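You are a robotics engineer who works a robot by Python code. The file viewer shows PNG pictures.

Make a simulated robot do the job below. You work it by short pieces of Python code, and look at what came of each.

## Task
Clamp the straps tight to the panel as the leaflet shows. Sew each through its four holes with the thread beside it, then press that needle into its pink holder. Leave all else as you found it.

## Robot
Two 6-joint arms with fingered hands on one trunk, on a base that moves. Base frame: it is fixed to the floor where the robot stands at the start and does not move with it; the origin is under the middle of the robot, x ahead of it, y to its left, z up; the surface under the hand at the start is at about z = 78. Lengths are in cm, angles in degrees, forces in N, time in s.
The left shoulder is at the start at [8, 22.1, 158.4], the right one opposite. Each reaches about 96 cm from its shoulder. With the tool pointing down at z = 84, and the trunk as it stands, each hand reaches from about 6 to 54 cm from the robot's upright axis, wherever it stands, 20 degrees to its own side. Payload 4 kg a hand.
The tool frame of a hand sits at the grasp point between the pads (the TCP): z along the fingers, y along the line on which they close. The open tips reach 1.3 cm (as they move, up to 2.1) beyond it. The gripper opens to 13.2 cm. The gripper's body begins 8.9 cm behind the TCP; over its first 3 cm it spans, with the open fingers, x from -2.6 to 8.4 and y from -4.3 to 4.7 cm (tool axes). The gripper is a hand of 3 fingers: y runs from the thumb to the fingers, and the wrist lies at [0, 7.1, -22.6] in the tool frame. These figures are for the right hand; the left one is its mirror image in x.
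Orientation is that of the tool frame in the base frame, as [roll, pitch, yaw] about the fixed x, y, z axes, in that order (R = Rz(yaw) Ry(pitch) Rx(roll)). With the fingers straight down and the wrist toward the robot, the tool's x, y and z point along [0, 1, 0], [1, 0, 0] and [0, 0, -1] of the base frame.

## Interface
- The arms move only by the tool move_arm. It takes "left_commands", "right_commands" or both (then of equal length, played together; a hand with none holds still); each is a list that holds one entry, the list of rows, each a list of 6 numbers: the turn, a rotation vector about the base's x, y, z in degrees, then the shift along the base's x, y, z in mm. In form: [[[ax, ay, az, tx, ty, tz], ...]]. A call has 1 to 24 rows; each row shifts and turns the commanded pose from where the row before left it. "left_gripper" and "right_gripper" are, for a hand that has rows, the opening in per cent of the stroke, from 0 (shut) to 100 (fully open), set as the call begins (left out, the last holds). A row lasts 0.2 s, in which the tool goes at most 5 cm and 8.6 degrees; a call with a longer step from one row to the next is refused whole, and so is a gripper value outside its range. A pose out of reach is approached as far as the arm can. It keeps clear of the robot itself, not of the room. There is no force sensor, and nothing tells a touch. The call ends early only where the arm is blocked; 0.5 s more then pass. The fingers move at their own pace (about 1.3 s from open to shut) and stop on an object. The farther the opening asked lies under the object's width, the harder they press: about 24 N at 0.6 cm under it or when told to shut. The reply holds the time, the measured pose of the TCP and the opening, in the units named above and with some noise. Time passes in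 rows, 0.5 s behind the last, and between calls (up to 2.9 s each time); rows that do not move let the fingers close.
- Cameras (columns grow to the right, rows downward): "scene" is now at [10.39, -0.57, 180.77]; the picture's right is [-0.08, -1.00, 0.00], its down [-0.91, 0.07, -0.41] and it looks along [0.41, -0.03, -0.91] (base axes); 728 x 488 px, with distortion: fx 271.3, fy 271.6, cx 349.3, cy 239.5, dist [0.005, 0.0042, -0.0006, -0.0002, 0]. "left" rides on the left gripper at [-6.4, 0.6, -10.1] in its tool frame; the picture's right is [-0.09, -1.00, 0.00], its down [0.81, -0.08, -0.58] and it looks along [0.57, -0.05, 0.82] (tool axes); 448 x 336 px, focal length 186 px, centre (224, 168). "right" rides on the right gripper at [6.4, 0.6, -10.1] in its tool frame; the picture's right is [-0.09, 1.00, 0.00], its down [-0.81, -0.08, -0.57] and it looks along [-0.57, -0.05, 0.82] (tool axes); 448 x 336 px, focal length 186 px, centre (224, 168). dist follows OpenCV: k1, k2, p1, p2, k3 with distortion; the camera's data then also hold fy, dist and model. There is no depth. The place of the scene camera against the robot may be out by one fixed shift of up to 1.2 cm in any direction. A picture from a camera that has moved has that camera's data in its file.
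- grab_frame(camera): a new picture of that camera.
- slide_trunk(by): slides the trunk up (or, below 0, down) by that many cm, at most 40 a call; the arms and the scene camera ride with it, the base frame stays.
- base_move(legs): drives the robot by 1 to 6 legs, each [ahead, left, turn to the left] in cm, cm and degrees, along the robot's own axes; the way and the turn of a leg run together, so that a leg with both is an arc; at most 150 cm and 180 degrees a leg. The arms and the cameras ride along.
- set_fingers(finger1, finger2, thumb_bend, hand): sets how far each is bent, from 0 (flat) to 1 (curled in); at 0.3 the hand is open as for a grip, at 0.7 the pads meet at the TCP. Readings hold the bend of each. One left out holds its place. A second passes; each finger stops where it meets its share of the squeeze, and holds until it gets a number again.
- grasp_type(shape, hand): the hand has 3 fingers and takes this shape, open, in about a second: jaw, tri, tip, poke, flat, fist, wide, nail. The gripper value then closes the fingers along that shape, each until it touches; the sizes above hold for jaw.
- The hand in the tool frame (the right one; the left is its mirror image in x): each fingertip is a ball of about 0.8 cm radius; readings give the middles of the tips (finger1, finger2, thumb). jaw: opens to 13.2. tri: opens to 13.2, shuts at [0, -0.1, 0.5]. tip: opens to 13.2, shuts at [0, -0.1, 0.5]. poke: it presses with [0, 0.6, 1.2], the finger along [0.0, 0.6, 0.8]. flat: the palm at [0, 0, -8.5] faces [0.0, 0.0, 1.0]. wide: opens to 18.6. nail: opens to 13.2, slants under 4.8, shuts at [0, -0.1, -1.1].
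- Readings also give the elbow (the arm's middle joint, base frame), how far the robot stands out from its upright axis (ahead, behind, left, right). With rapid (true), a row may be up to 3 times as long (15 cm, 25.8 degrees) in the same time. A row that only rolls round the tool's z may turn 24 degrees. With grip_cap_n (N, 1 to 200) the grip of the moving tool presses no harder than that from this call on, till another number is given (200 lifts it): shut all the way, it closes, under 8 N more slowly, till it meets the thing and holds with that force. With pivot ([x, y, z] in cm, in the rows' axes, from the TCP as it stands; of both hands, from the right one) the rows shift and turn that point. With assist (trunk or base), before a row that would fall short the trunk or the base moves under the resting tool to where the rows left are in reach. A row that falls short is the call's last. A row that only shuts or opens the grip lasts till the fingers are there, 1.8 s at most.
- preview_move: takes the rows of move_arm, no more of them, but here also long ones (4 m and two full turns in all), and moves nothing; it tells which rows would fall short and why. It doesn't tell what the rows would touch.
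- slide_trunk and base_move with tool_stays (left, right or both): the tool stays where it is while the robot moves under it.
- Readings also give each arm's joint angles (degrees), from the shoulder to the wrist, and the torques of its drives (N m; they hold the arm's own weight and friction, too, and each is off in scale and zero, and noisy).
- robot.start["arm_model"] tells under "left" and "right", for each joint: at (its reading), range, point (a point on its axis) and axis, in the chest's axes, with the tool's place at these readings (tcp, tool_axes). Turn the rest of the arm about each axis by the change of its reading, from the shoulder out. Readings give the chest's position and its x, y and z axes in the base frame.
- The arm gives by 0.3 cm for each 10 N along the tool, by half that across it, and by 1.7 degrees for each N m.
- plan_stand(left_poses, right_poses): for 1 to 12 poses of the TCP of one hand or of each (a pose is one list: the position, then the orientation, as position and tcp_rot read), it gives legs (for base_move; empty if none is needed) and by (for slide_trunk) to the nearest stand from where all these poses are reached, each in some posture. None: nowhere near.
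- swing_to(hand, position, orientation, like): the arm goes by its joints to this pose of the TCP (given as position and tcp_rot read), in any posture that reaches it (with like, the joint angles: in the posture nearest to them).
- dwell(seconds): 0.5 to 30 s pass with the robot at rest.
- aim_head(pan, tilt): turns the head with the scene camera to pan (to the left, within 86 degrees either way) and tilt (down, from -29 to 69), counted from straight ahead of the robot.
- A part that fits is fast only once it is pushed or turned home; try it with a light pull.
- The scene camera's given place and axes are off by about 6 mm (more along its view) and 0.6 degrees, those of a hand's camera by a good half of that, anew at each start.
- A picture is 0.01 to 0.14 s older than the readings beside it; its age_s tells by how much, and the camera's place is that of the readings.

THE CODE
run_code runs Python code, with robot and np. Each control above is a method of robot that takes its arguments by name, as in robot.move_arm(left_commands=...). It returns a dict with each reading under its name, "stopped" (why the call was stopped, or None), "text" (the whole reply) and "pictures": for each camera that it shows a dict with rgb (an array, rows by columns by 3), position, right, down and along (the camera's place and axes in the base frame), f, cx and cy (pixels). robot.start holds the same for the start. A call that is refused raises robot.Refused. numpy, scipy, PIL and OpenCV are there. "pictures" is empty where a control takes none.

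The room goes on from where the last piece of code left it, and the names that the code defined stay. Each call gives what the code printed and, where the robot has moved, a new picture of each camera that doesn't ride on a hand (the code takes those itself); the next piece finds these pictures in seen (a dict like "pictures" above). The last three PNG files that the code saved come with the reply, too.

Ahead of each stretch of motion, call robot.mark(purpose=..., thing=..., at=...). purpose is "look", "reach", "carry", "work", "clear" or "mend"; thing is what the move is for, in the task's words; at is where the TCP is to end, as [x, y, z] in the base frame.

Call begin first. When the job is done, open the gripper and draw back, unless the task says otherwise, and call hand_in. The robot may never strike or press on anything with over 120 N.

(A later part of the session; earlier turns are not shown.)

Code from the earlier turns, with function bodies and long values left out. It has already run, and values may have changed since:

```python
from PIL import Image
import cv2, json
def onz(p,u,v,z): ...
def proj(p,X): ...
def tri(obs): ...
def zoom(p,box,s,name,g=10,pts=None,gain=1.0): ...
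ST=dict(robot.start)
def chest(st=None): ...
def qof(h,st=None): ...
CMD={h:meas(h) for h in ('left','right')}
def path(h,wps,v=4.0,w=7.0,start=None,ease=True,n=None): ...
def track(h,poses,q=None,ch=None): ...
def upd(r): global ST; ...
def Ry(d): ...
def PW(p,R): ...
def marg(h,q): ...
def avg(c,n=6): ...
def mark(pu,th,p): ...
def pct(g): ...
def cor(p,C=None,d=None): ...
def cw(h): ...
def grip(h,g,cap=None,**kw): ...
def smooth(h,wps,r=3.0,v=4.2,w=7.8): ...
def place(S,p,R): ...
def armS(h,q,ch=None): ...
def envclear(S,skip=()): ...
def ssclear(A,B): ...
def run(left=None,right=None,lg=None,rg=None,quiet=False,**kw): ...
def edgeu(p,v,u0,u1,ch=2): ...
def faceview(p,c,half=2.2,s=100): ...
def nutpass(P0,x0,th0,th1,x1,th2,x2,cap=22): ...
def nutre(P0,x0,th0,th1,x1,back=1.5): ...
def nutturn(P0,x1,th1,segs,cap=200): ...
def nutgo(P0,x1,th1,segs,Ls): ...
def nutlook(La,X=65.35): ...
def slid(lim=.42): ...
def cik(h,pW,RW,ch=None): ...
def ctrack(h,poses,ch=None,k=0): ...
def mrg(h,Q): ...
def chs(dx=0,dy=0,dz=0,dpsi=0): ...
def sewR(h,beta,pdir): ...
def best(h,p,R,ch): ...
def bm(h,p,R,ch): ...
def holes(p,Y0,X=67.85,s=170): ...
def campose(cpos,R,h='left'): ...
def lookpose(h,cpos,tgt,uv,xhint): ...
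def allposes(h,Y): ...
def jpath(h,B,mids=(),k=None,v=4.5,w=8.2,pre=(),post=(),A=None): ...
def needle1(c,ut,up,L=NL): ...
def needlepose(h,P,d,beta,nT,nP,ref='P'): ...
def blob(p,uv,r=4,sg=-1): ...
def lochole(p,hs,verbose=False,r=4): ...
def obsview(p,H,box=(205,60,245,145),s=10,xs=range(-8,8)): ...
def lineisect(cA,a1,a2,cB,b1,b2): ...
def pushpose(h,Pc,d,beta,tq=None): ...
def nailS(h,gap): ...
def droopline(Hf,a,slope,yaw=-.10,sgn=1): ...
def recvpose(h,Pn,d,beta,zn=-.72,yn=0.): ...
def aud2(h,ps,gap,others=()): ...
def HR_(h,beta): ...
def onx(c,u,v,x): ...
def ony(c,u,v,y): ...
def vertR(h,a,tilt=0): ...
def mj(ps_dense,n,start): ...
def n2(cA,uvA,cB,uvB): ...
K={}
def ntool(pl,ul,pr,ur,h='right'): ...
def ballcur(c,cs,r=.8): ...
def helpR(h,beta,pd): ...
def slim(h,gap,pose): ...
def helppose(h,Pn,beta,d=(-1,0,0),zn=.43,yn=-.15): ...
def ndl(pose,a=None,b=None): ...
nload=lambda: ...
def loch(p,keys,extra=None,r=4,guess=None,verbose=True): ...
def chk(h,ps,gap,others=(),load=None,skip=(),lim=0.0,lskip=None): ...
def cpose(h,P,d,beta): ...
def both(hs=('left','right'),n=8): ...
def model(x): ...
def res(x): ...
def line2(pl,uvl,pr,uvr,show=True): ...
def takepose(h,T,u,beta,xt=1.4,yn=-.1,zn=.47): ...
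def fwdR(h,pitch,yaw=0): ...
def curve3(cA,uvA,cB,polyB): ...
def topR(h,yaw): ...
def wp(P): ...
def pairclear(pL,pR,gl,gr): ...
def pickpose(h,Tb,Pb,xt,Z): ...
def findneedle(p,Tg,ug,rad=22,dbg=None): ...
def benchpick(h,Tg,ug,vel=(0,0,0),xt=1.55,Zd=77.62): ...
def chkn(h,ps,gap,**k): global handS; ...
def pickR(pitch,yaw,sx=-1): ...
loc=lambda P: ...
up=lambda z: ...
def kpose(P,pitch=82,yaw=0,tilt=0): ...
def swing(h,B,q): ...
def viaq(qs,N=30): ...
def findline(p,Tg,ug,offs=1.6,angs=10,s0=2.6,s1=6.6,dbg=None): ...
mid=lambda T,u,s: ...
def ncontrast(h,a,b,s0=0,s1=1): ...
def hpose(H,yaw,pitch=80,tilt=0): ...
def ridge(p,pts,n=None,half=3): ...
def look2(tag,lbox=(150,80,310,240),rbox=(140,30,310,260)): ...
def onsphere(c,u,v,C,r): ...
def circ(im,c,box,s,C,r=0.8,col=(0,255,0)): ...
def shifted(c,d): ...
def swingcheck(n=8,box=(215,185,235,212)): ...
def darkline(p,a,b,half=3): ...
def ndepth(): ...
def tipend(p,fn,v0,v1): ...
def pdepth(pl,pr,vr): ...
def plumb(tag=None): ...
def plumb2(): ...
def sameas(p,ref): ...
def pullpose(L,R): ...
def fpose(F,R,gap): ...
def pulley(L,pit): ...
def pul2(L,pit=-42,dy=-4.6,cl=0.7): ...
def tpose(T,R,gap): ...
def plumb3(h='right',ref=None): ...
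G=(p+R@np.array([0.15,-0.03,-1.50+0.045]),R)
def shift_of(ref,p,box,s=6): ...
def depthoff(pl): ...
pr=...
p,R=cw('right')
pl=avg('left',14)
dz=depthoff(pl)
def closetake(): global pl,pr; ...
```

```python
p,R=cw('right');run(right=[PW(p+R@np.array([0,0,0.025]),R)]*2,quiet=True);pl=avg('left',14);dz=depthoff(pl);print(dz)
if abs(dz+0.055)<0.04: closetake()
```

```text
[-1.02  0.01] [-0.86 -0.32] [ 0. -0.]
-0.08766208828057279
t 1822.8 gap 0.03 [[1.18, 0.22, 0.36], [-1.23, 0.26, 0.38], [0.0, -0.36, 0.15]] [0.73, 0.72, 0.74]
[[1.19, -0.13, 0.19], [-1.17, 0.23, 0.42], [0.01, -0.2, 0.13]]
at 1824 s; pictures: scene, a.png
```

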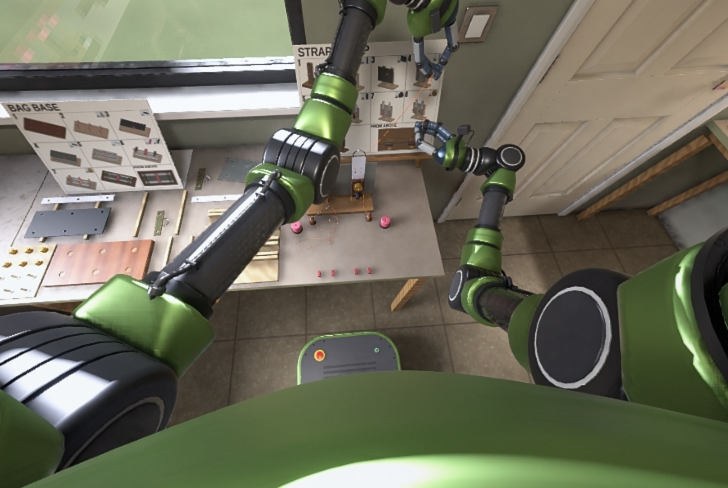

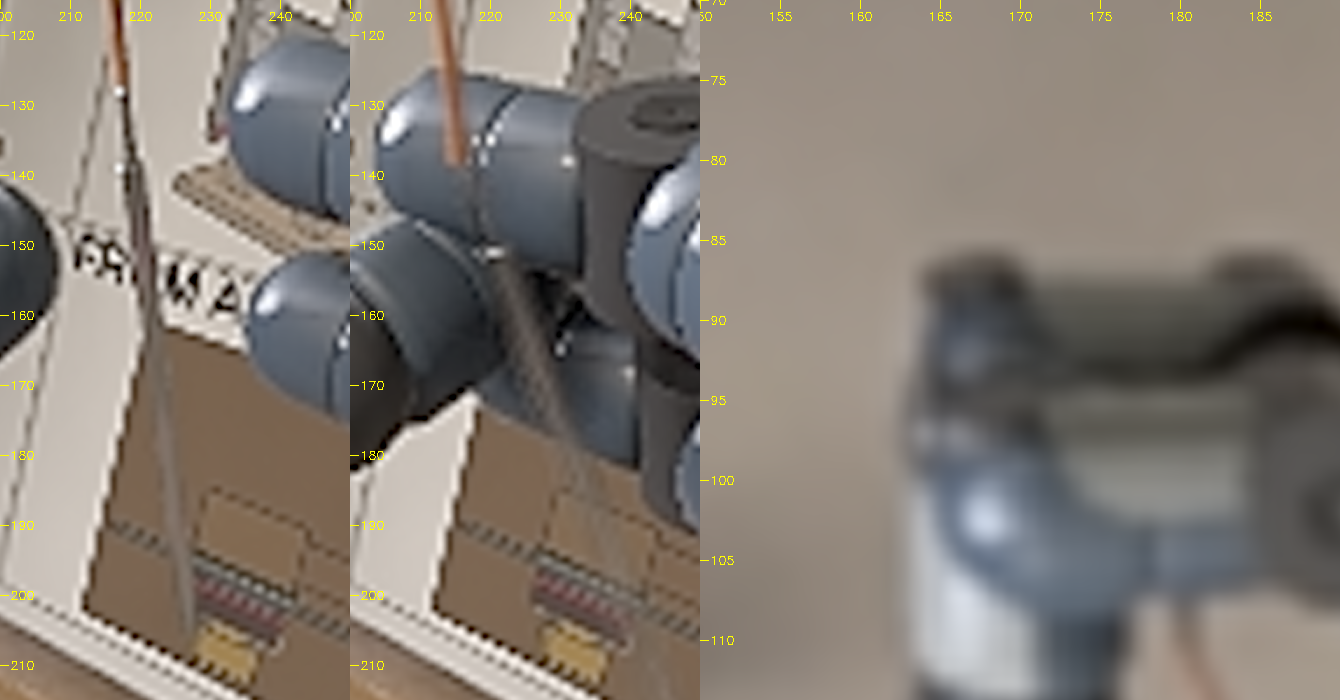

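```python
def orange(p,box):
    a=np.asarray(p['rgb'],float)[box[1]:box[3],box[0]:box[2]];return int(((a[...,0]-a[...,2])>45).sum())
def heldq(h):
    v=np.mean([np.array(upd(robot.dwell(seconds=0.5))[h+'_fingertips'])[:,1] for i in range(1)],0);return v,(v[0]+v[1])/2-v[2]>1.12
def takeloop(h,dz,n=3,step=0.05):
    ims=[]
    for it in range(n):
        p,R=cw(h);kw={('lg' if h=='left' else 'rg'):pct(1.6)}
        run(**{h:[PW(p,R)]+[PW(p+R@np.array([0,0,-dz]),R)]*11},**kw,grip_cap_n=15,quiet=True)
        p0=avg(h,6);run(**{h:[CMD[h]],('lg' if h=='left' else 'rg'):0},grip_cap_n=15,quiet=True)
        v,ok=heldq(h);p1=avg(h,4);o=orange(p1,(203,127,228,137))
        print(it,'dz',dz,v,ok,'orange',o);ims+=[zoom(q,(200,115,245,218),6,None,g=10,gain=1.5) for q in (p0,p1)];K['take_pre'],K['take_post']=p0,p1
        if ok: break
        dz=step if o>6 else -step
    Image.fromarray(np.hstack(ims)).save('a.png');return ok
mark('mend','right needle (tail): grip again',cw('right')[0])
ok=takeloop('right',0.05)
```

```text
0 dz 0.05 [-0.07  0.51  0.08] False orange 6
1 dz -0.05 [ 0.38  0.37 -0.5 ] False orange 1
2 dz -0.05 [ 0.16  0.36 -0.23] False orange 14
at 1839 s; pictures: scene, a.png
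```

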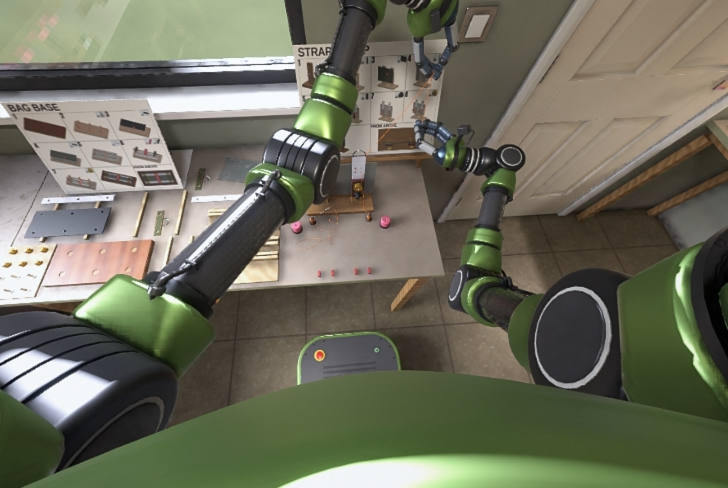

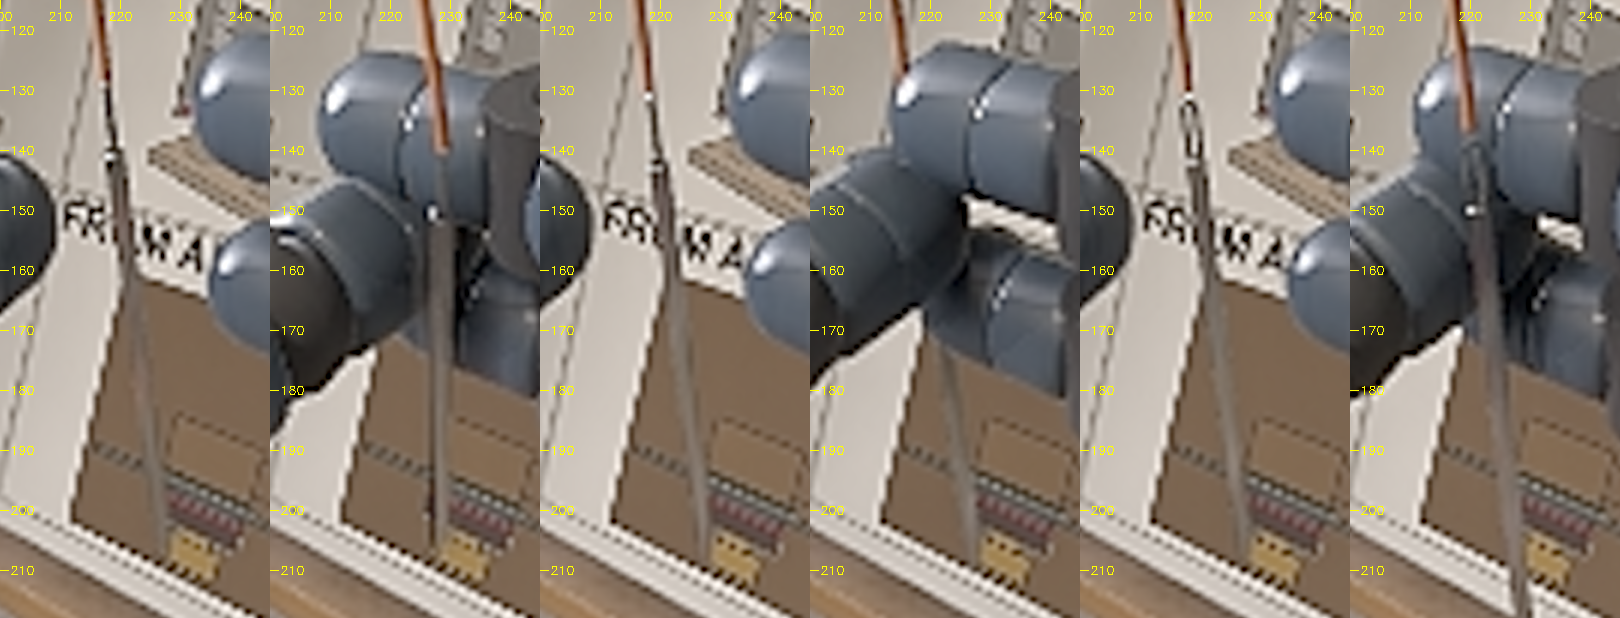

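```python
RL30=HR_('left',28)
def lpose(F,R=RL30): return fpose(F,R,-0.8)
for F in ((69.5,-43,104.3),(59,-41,104.2),(68.5,-40,96)): print(F,best('left',*lpose(F),chest())[:40])
p,R=cw('right')
for S_ in ((np.array([60,-56,96.]),sewR('right',-35,[-1,0,0])),(np.array([56,-54,94.]),sewR('right',-25,[-1,0,0])),(np.array([65,-40,78.3]),topR('right',0)),(np.array([65,-40,78.3]),topR('right',-30)),(np.array([65,-40,78.3]),topR('right',25))): print(best('right',*S_,chest()),envclear(nailS('right',2) if 0 else place(nailS('right',2),*S_),skip=('table',)))
print(qof('right'))
ps=avg('scene',4);cs=cor(ps);print([onz(cs,*uv,78).round(1) for uv in ((442,274),(432,220),(426,180))])
```

```text
(69.5, -43, 104.3) [-32, 58, 33, 64, -62, 104] m31 | [-32, 
(59, -41, 104.2) [-36, 36, 75, 55, -68, 125] m46 | [-36, 
(68.5, -40, 96) [-31, 54, 28, 69, -59, 93] m26 | [-31, 5
lim -13 (np.float64(17.263917877648773), 'shelf')
lim -14 (np.float64(18.844060263004916), 'shelf')
[14, 26, 57, 39, -93, 75] m22 | [14, 26, 57, -141, 93, -105] m22 (np.float64(2.0999999999999943), 'shelf')
[14, 19, 68, 39, -76, 101] m38 | [14, 19, 68, -141, 76, -79] m23 (np.float64(3.3244247138873675), 'shelf')
[13, 32, 47, 32, -103, 54] m11 | [13, 32, 47, -148, 103, -126] m11 (np.float64(2.492905312402698), 'shelf')
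[  24.5   17.3   84.2   92.8 -101.1   11.6]
[array([ 39.9, -44.6,  78. ]), array([ 60. , -45.3,  78. ]), array([ 77.5, -46.4,  78. ])]
at 1842 s; pictures: none, as the robot has not moved
```

```python
pL=smooth('left',[lpose((71,-41,114)),lpose((69.6,-43,104.6)),lpose((58.8,-40.8,104.4))],r=2.5,v=1.5)
res=[]
for P in [(x,y,z) for x in (52,58,64,70) for y in (-50,-56) for z in (88,94)]:
    for nm,R_ in (('t0',topR('right',0)),('t-30',topR('right',-30)),('f30',fwdR('right',30,0)),('f50',fwdR('right',50,15)),('f70',fwdR('right',70,30))):
        P=np.array(P,float);q=[x for x in cik('right',P,R_) if marg('right',x)>8]
        if not q: continue
        S=np.vstack([slim('right',2,(P,R_)),armS('right',q[0])])
        c=min(ssclear(S,np.vstack([slim('left',0,wp(x)),armS('left',ql)])) for x,ql in list(zip(pL,track('left',pL)[0]))[::4]+[(lpose_:=PW(*lpose((68.5,-40,96))),track('left',[pL[-1],lpose_])[0][-1])])
        res.append((round(c,1),tuple(P),nm,np.round(q[0]).tolist(),round(marg('right',q[0]))))
for r_ in sorted(res,reverse=True)[:14]: print(r_)
```

```text
Traceback (most recent call last):
  File "code660", line 8
SyntaxError: assignment expression cannot be used in a comprehension iterable expression
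at 1842 s; pictures: none, as the robot has not moved
```

```python
pL=smooth('left',[lpose((71,-41,114)),lpose((69.6,-43,104.6)),lpose((58.8,-40.8,104.4))],r=2.5,v=1.5)
pp=pL+[PW(*lpose((64,-40.4,100))),PW(*lpose((68.5,-40,96)))];QL=track('left',pp)[0]
SL=[np.vstack([slim('left',0,wp(x)),armS('left',ql)]) for x,ql in list(zip(pp,QL))[::-3]]
res=[]
for P in [(x,y,z) for x in (50,58,66) for y in (-48,-55) for z in (86,94)]:
    for nm,R_ in (('t0',topR('right',0)),('t-30',topR('right',-30)),('f30',fwdR('right',30,0)),('f50',fwdR('right',50,15)),('f70',fwdR('right',70,30))):
        P=np.array(P,float);q=[x for x in cik('right',P,R_) if marg('right',x)>8]
        if not q: continue
        S=np.vstack([slim('right',2,(P,R_)),armS('right',q[0])])
        res.append((round(float(min(ssclear(S,s_) for s_ in SL)),1),P.tolist(),nm,np.round(q[0]).tolist(),round(marg('right',q[0]))))
for r_ in sorted(res,reverse=True)[:16]: print(r_)
```

```text
(15.0, [66.0, -55.0, 86.0], 'f70', [45.0, 32.0, 33.0, 64.0, -106.0, -19.0], 9)
(14.9, [58.0, -55.0, 86.0], 'f50', [47.0, 8.0, 82.0, 59.0, -106.0, 18.0], 9)
(13.2, [66.0, -55.0, 86.0], 'f50', [41.0, 18.0, 68.0, 59.0, -99.0, 19.0], 16)
(12.8, [58.0, -55.0, 86.0], 'f30', [40.0, 8.0, 91.0, 49.0, -102.0, 49.0], 13)
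(12.7, [50.0, -55.0, 86.0], 't-30', [39.0, 7.0, 97.0, 42.0, -106.0, 93.0], 9)
(10.9, [50.0, -48.0, 86.0], 'f30', [39.0, -9.0, 109.0, 50.0, -102.0, 51.0], 13)
(10.6, [66.0, -48.0, 86.0], 'f70', [39.0, 20.0, 53.0, 69.0, -104.0, -9.0], 11)
(10.4, [66.0, -55.0, 94.0], 'f50', [41.0, 17.0, 83.0, 62.0, -106.0, 31.0], 9)
(10.2, [66.0, -55.0, 86.0], 'f30', [34.0, 18.0, 77.0, 49.0, -95.0, 50.0], 20)
(9.6, [58.0, -48.0, 86.0], 'f50', [40.0, 1.0, 91.0, 60.0, -101.0, 23.0], 14)
(9.6, [58.0, -55.0, 86.0], 't-30', [33.0, 17.0, 83.0, 41.0, -99.0, 95.0], 16)
(8.2, [66.0, -55.0, 86.0], 't0', [28.0, 36.0, 53.0, 37.0, -106.0, 68.0], 9)
(8.2, [66.0, -55.0, 86.0], 't-30', [29.0, 29.0, 65.0, 40.0, -92.0, 94.0], 23)
(8.2, [50.0, -48.0, 86.0], 't-30', [31.0, 1.0, 104.0, 41.0, -101.0, 99.0], 14)
(7.6, [66.0, -48.0, 86.0], 'f50', [34.0, 11.0, 78.0, 60.0, -94.0, 25.0], 21)
(7.1, [58.0, -48.0, 86.0], 'f30', [32.0, 1.0, 98.0, 49.0, -97.0, 55.0], 18)
at 1842 s; pictures: none, as the robot has not moved
```

```python
p,R=cw('right');SBp=(np.array([63.5,-52,88.]),fwdR('right',35,0))
pR=[CMD['right']]+smooth('right',[(p-4.5*R[:,2],R),((66,-47,103),fwdR('right',72,30)),SBp],r=3,v=2.6)
pL=[CMD['left']]*9+smooth('left',[lpose((71,-41,114)),lpose((69.6,-43,104.7)),lpose((58.8,-40.8,104.5))],r=2.5,v=1.4)
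pc=pairclear(pL,pR,0,3);print(pc)
assert chk('right',pR,3) and chk('left',pL,0) and min(pc)>3
mark('mend','right needle: lay it on the bench to pick it up with the nails',lpose((58.8,-40.8,104.5))[0])
run(left=pL,right=pR,rg=pct(3.0))
upd(robot.grasp_type(shape='nail',hand='right'))
pl,pr=both(n=3);K['p1']=(pl,pr)
zoom(pl,(60,20,340,250),4,'a.png',20,gain=1.3);zoom(pr,(0,20,340,280),3.5,'b.png',20,gain=1.3)
```

```text
[10.5, 11.5, 12.7, 14.3, 16.4, 18.2, 19.7, 20.9, 21.8, 22.1, 21.8, 21.6, 21.6, 21.7, 21.1, 19.8, 18.6, 17.3, 16.1, 15.0, 13.9, 12.9, 11.9, 11.0, 10.0, 9.2, 8.9, 8.6, 8.6, 8.7, 8.2, 7.8, 7.7]
right 15 rows env (9, '') other 9.0 load (9, '') margin 5 err 0.01
left 33 rows env (9, '') other 9.0 load (9, '') margin 30 err 0.01
t 1850.9
left W [ 60.12 -41.14 105.2 ] err [ 0.12 -0.2   0.08] rot err [ 0.21 -0.06  0.21] gap 0.01 q [-36.6  35.1  77.5  53.3 -68.9 126.7]
right W [ 63.58 -52.27  87.85] err [ 0.08 -0.27 -0.15] rot err [ 0.38 -0.03 -0.16] gap 2.97 q [ 34.5   9.4  90.3  51.8 -95.2  50.7]
at 1852 s; pictures: scene, a.png, b.png
```

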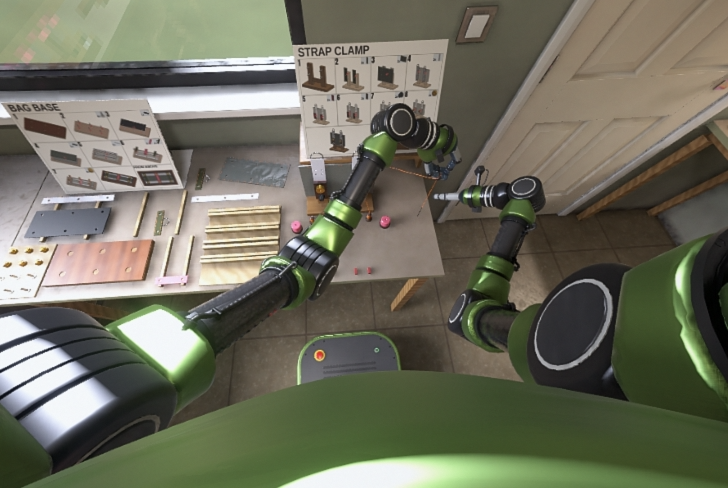

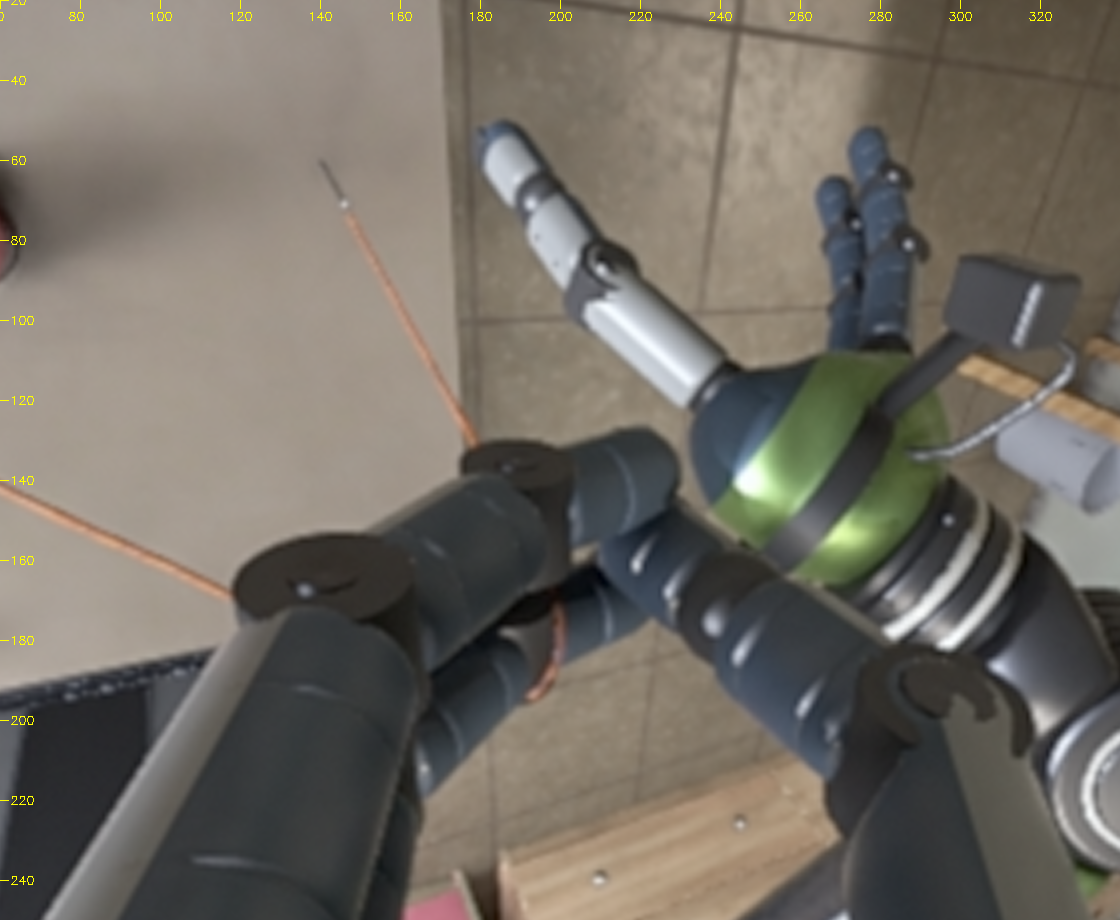

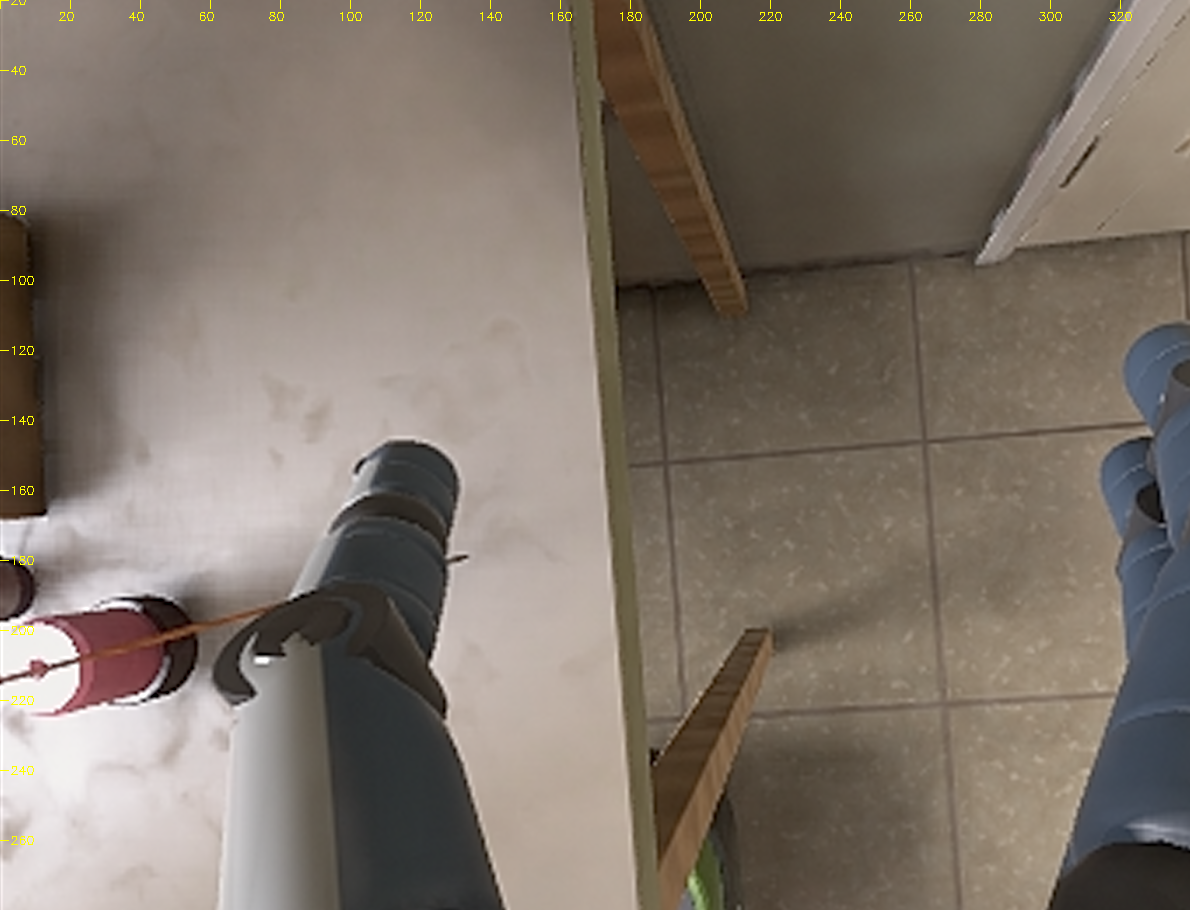

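```python
cl,cr=cor(pl),cor(pr);Q,e=tri([(cl,139.8,59.7),(cr,133.5,179.3)]);print(Q,e)
dz=Q[2]-78.0
F0=np.array([58.8,-40.8,104.5]);Lf=lambda F:6.7+np.hypot(np.hypot(68.5-F[0],F[1]+24.3),(F[2]-99.2)*.75)
def zfor(x,y,drop):
    from scipy.optimize import brentq
    return brentq(lambda z:z+Lf((x,y,z))-(F0[2]+Lf(F0)-dz-drop),85,110)
w=[(59.0,-40.6,zfor(59.0,-40.6,-0.2)),(62.5,-40.0,zfor(62.5,-40,0.7)),(65.5,-39.5,zfor(65.5,-39.5,3.2)),(68,-39,zfor(68,-39,6.8)),(69.6,-38.8,zfor(69.6,-38.8,9.5))];print(np.round(w,1))
pL=smooth('left',[lpose(x) for x in w],r=1.5,v=0.8)
pc=pairclear(pL,[CMD['right']],0,2);print(min(pc));assert chk('left',pL,0) and min(pc)>1.5
mark('mend','right needle: lay it on the bench to pick it up with the nails',lpose(w[-1])[0])
run(left=pL,right=[CMD['right']],rg=pct(1.8),grip_cap_n=15)
pl,pr=both(n=3);K['p2']=(pl,pr)
zoom(pl,(60,20,340,250),4,'a.png',20,gain=1.3);zoom(pr,(0,60,220,240),5,'b.png',20,gain=1.3)
```

```text
[ 62.26 -40.44  77.96] [[0.1, 1.6], [0.2, -1.8]]
[[ 59.  -40.6 104.9]
 [ 62.5 -40.  105.9]
 [ 65.5 -39.5 104.8]
 [ 68.  -39.  102.4]
 [ 69.6 -38.8 100. ]]
8.1
left 18 rows env (np.float64(5.68), 'ring2R', array([ 70.8, -38.9, 100.7])) other 9.0 load (9, '') margin 36 err 0.01
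t 1856.0
left W [ 71.05 -39.13 100.82] err [ 0.25 -0.18  0.17] rot err [ 0.11 -0.05  0.12] gap 0.01 q [-29.7  51.1  40.8  64.2 -63.9 103.5]
right W [ 63.58 -52.26  87.85] err [ 0.08 -0.26 -0.15] rot err [ 0.37 -0.03 -0.16] gap 1.79 q [ 34.5   9.4  90.4  51.8 -95.2  50.7]
at 1856 s; pictures: scene, a.png, b.png
```

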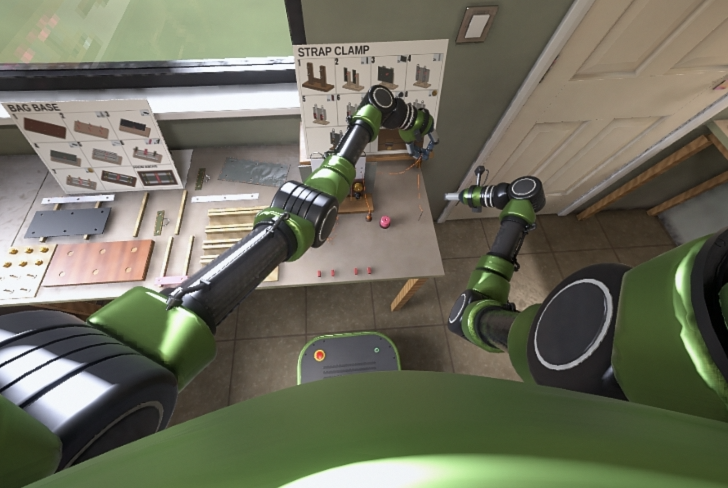

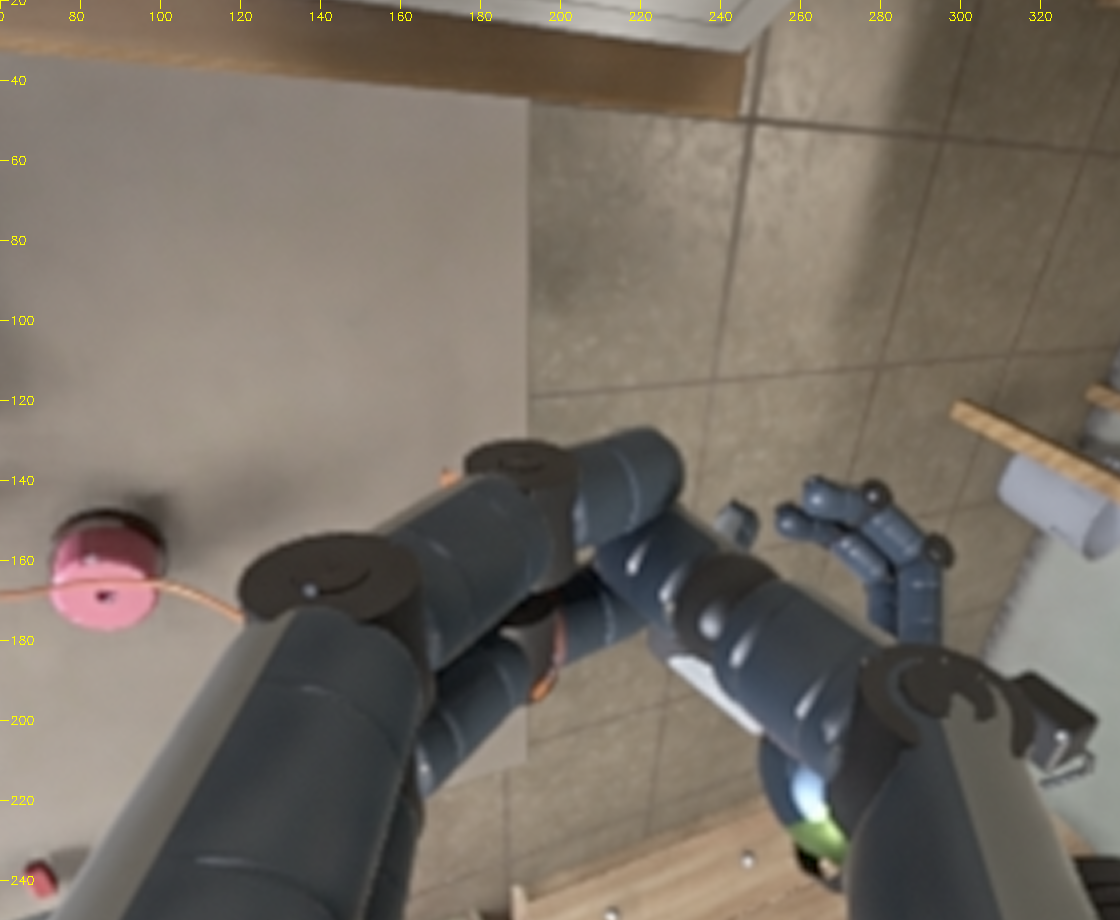

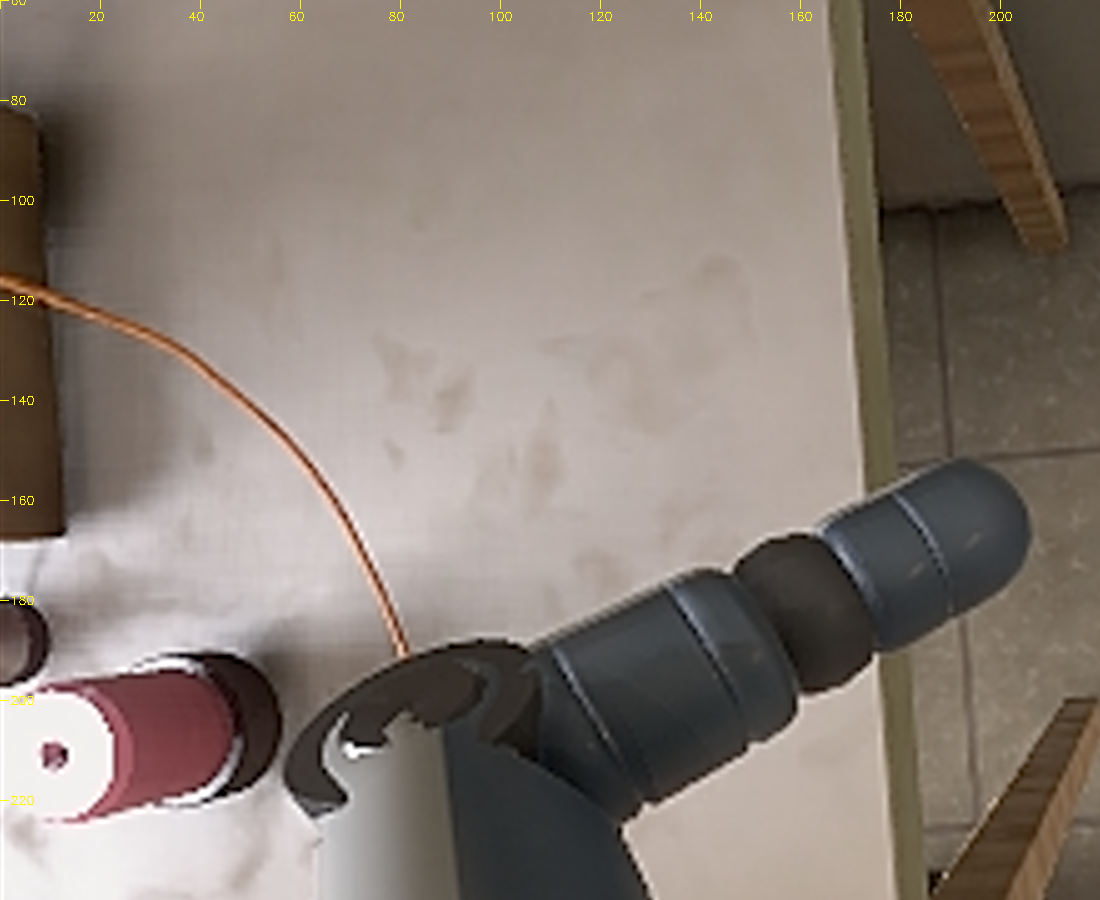

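```python
ps=avg('scene',12);cs=cor(ps);zoom(ps,(375,150,450,240),11,'c.png',g=10,gain=1.0)
```

```text
at 1859 s; pictures: c.png
```

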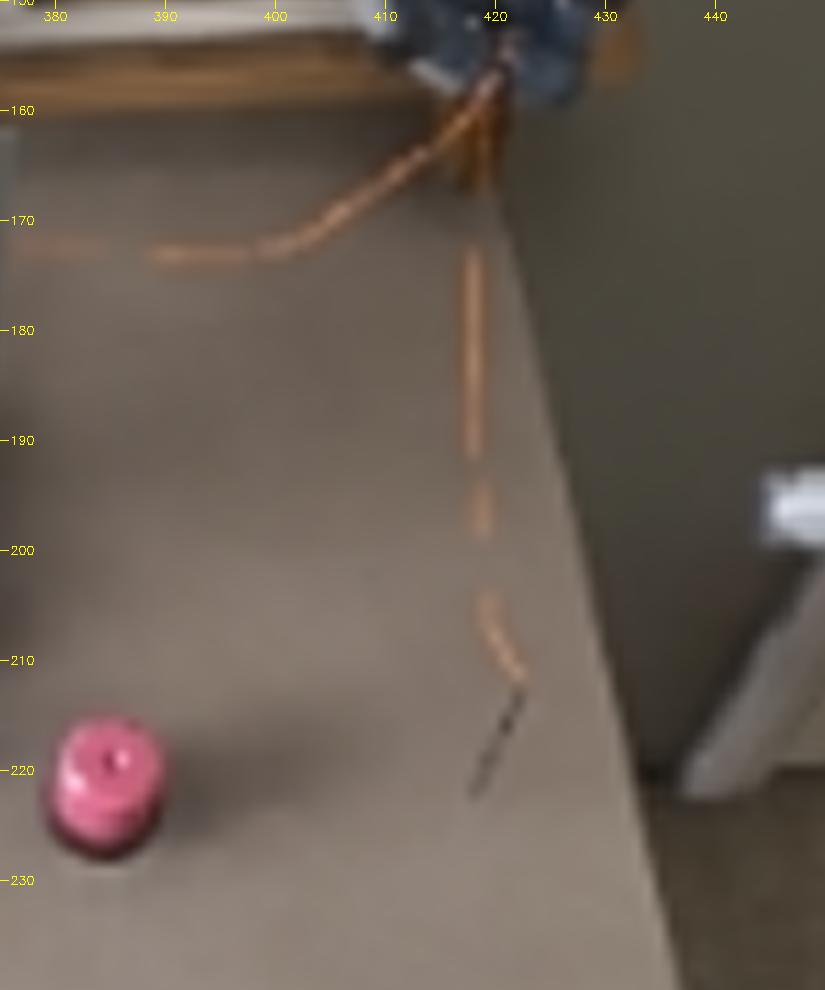

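```python
print([onz(cs,*uv,78.1).round(1) for uv in ((422.5,212.5),(418,222.5),(384.5,223))], onz(cs,385,219,81.4).round(1))
cl,cr=cor(pl),cor(pr)
print(curve3(cr,[(0,116),(30,127),(55,146),(70,167),(81,190)],cs,[(420,160),(418,172),(418,190),(419,205),(422.5,212)]))
print(proj(cr,np.array([[64,-42,78.1],[59,-39.5,78.1]])),proj(cl,np.array([[64,-42,78.1],[59,-39.5,78.1]])))
zoom(ps,(408,200,432,235),30,'c.png',g=5,gain=1.0)
```

```text
[array([ 63.2, -42.4,  78.1]), array([ 59.2, -40.1,  78.1]), array([ 59.9, -28.1,  78.1])] [ 59.7 -27.9  81.4]
[ 66.92 -38.77  89.56] 0.1
[ 66.52 -39.03  88.12] 0.1
[ 65.33 -39.28  86.65] 0.1
[ 63.67 -39.4   85.61] 0.2
[ 61.65 -39.58  84.91] 0.1
[[ 66.92 -38.77  89.56]
 [ 66.52 -39.03  88.12]
 [ 65.33 -39.28  86.65]
 [ 63.67 -39.4   85.61]
 [ 61.65 -39.58  84.91]]
[[144.16 162.5 ]
 [127.75 204.38]] [[173.1  124.67]
 [161.41 151.18]]
at 1859 s; pictures: c.png
```

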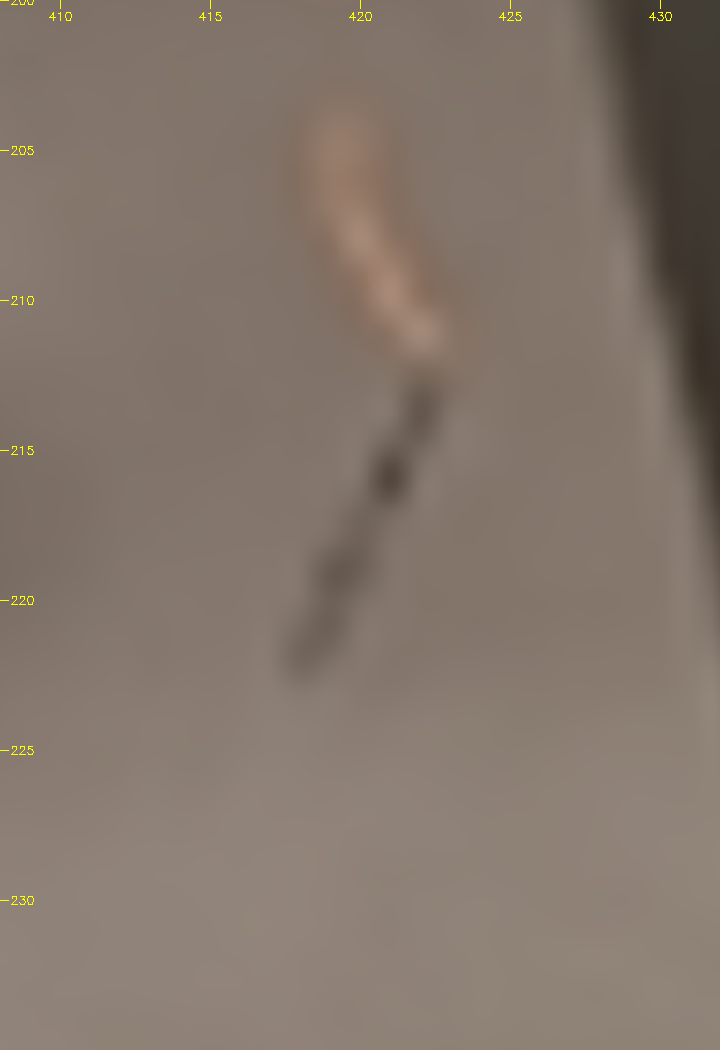

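```python
pL=smooth('left',[lpose((73.3,-39.6,101.2)),lpose((73.6,-39.4,100.2)),lpose((71.5,-38.6,95.8))],r=0.8,v=0.6)
pc=pairclear(pL,[CMD['right']],0,2);print(min(pc));assert chk('left',pL,0,lim=0.3) and min(pc)>1.5
run(left=pL)
pl,pr=both(n=3);K['p3']=(pl,pr);ps=avg('scene',8)
zoom(pl,(60,20,340,250),3,'a.png',20,gain=1.3);zoom(pr,(0,60,220,240),5,'b.png',20,gain=1.3);zoom(ps,(375,150,450,240),8,'c.png',g=10,gain=1.0)
```

```text
12.2
left 18 rows env (np.float64(2.22), 'ring2R', array([ 72.7, -38.7,  96.4])) other 9.0 load (9, '') margin 0 err 1.61
Traceback (most recent call last):
  File "code666", line 2, in <module>
    pc=pairclear(pL,[CMD['right']],0,2);print(min(pc));assert chk('left',pL,0,lim=0.3) and min(pc)>1.5
                                                              ^^^^^^^^^^^^^^^^^^^^^^^^^^^^^^^^^^^^^^^^
AssertionError
at 1859 s; pictures: none, as the robot has not moved
```

```python
Rq=Ry(-16)@RL30
pL=smooth('left',[lpose((73.3,-39.6,101.2),Ry(-12)@RL30),lpose((73.6,-39.4,100.2),Rq),lpose((71.5,-38.6,95.8),Rq)],r=0.8,v=0.6)
pc=pairclear(pL,[CMD['right']],0,2);print(min(pc));assert chk('left',pL,0,lim=0.3) and min(pc)>1.5
run(left=pL)
pl,pr=both(n=3);K['p3']=(pl,pr);ps=avg('scene',8)
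zoom(pl,(60,20,340,250),3,'a.png',20,gain=1.3);zoom(pr,(0,60,220,240),5,'b.png',20,gain=1.3);zoom(ps,(375,150,450,240),8,'c.png',g=10,gain=1.0)
```

```text
11.9
left 17 rows env (np.float64(1.01), 'ring2R', array([ 72.5, -38.7,  96.7])) other 9.0 load (9, '') margin 36 err 0.01
t 1866.1
left W [ 72.54 -38.96  96.71] err [ 0.06 -0.21 -0.02] rot err [-0.    0.02  0.09] gap 0.01 q [-30.7  44.6  45.1  64.8 -56.2  87.1]
at 1866 s; pictures: scene, a.png, b.png, c.png
```

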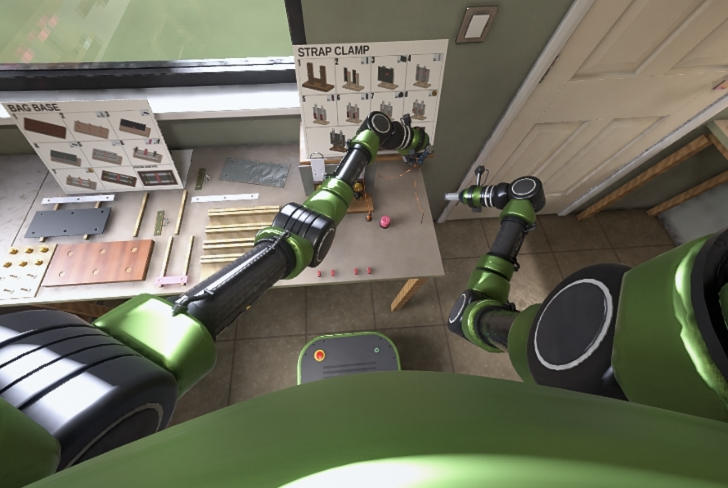

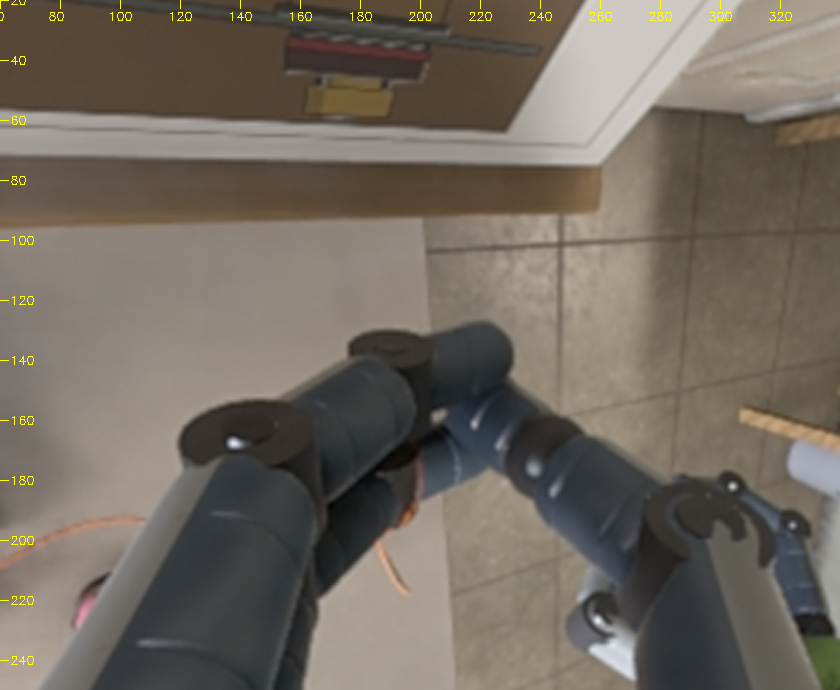

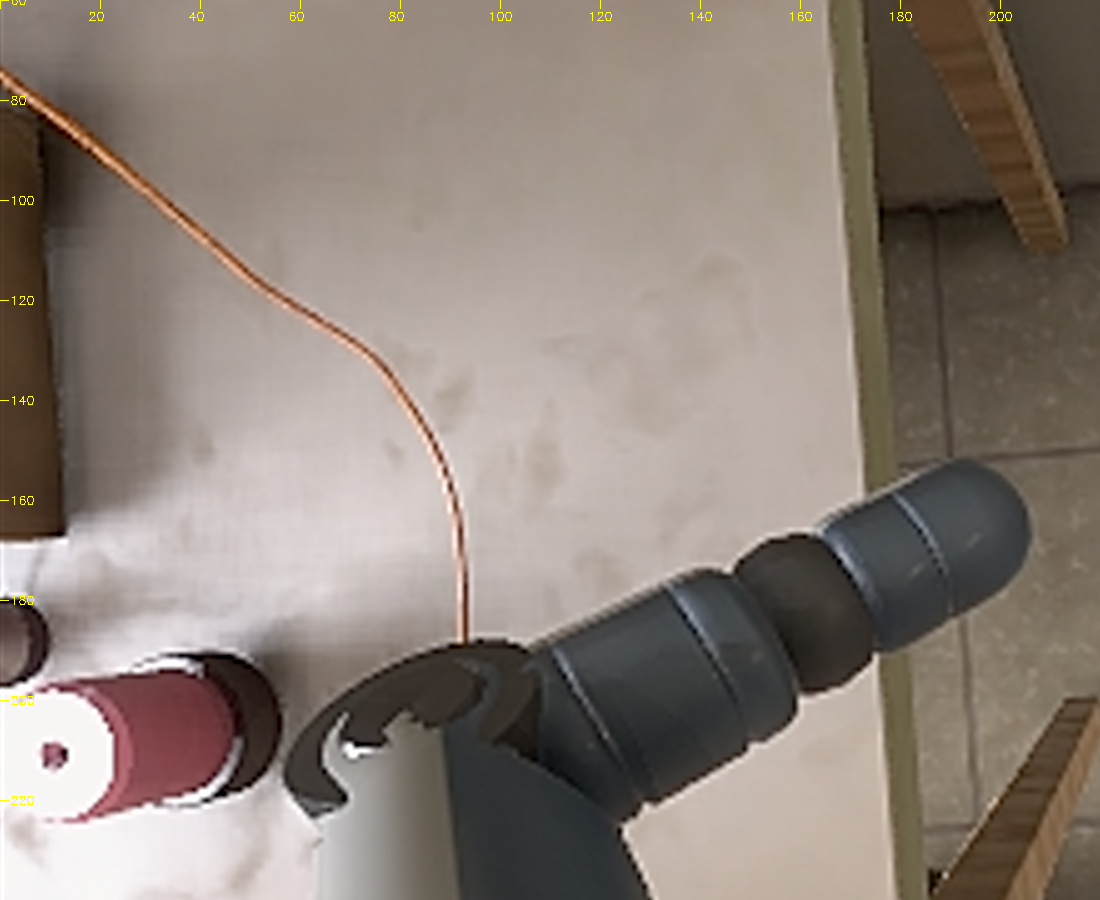

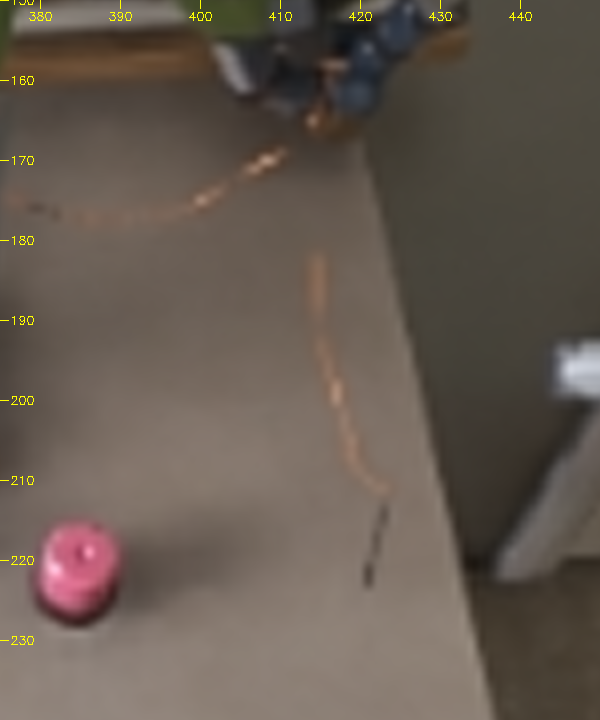

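```python
cl,cr,cs=cor(pl),cor(pr),cor(ps)
print(tri([(cl,196.3,218.3),(cs,423.3,211.5)]),onz(cs,421,223.3,78).round(1))
print(curve3(cr,[(0,75),(50,115),(75,132),(90,158),(93,187)],cs,[(415,168),(414.7,185),(416.5,198),(419,208),(423.3,211.5)]))
pl=avg('left',12);zoom(pl,(165,180,225,250),12,'a.png',10,gain=1.0)
```

```text
(array([ 59.84, -40.56,  84.73]), [[-0.7, 0.1], [0.3, -0.1]]) [ 58.9 -41.1  78. ]
[ 69.79 -38.31  89.03] 0.0
[ 67.88 -38.75  86.33] 0.0
[ 66.79 -39.22  84.64] 0.1
[ 64.51 -39.54  83.55] 0.1
[ 61.76 -39.71  83.68] 0.1
[[ 69.79 -38.31  89.03]
 [ 67.88 -38.75  86.33]
 [ 66.79 -39.22  84.64]
 [ 64.51 -39.54  83.55]
 [ 61.76 -39.71  83.68]]
at 1869 s; pictures: a.png
```

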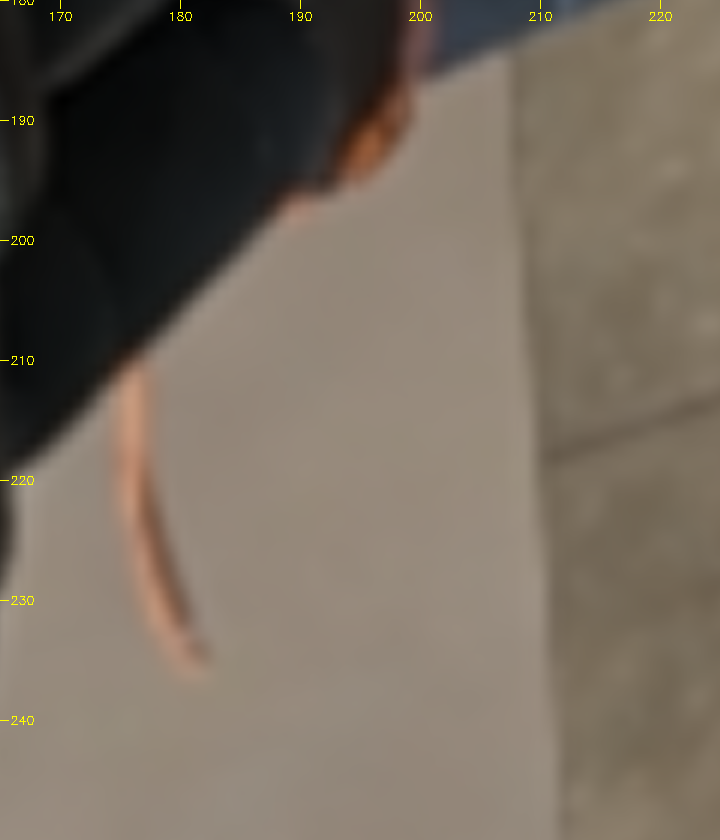

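```python
ims=[]
for i in range(3):
    ps=avg('scene',6);pl=avg('left',4);ims.append(np.vstack([zoom(ps,(395,190,440,245),8,None,g=10),zoom(pl,(145,190,217,270),5,None,10)]))
    if i<2: upd(robot.dwell(seconds=1.0))
Image.fromarray(np.hstack(ims)).save('a.png')
```

```text
at 1875 s; pictures: scene, a.png
```

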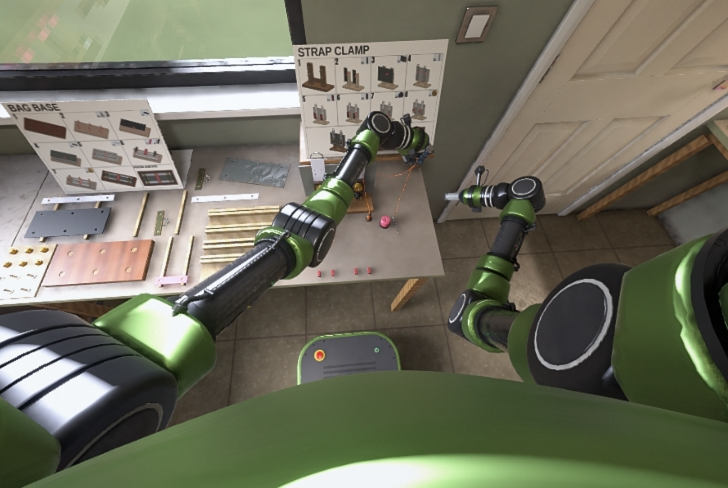

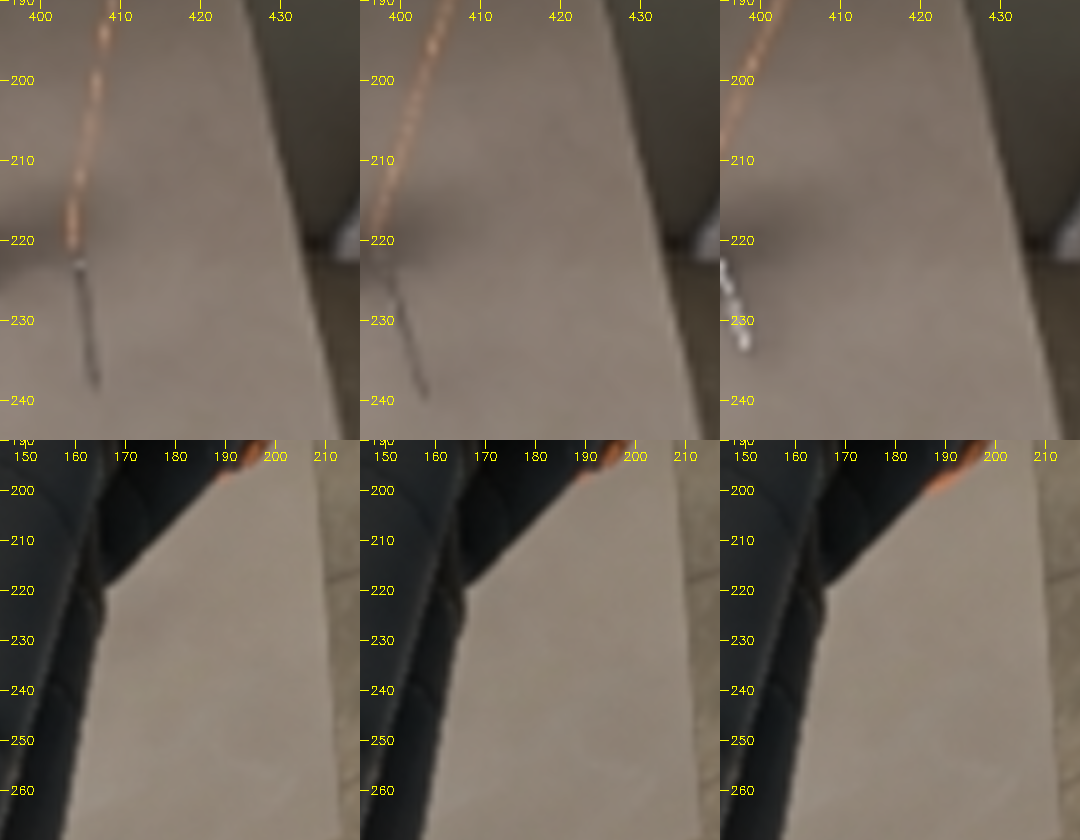

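```python
ps=avg('scene',8);pl,pr=both(n=3);zoom(ps,(355,160,440,255),10,'c.png',g=10);zoom(pr,(0,60,160,300),3.5,'b.png',20,gain=1.3);zoom(pl,(0,120,240,336),3.5,'a.png',20,gain=1.3)
```

```text
at 1878 s; pictures: c.png, b.png, a.png
```

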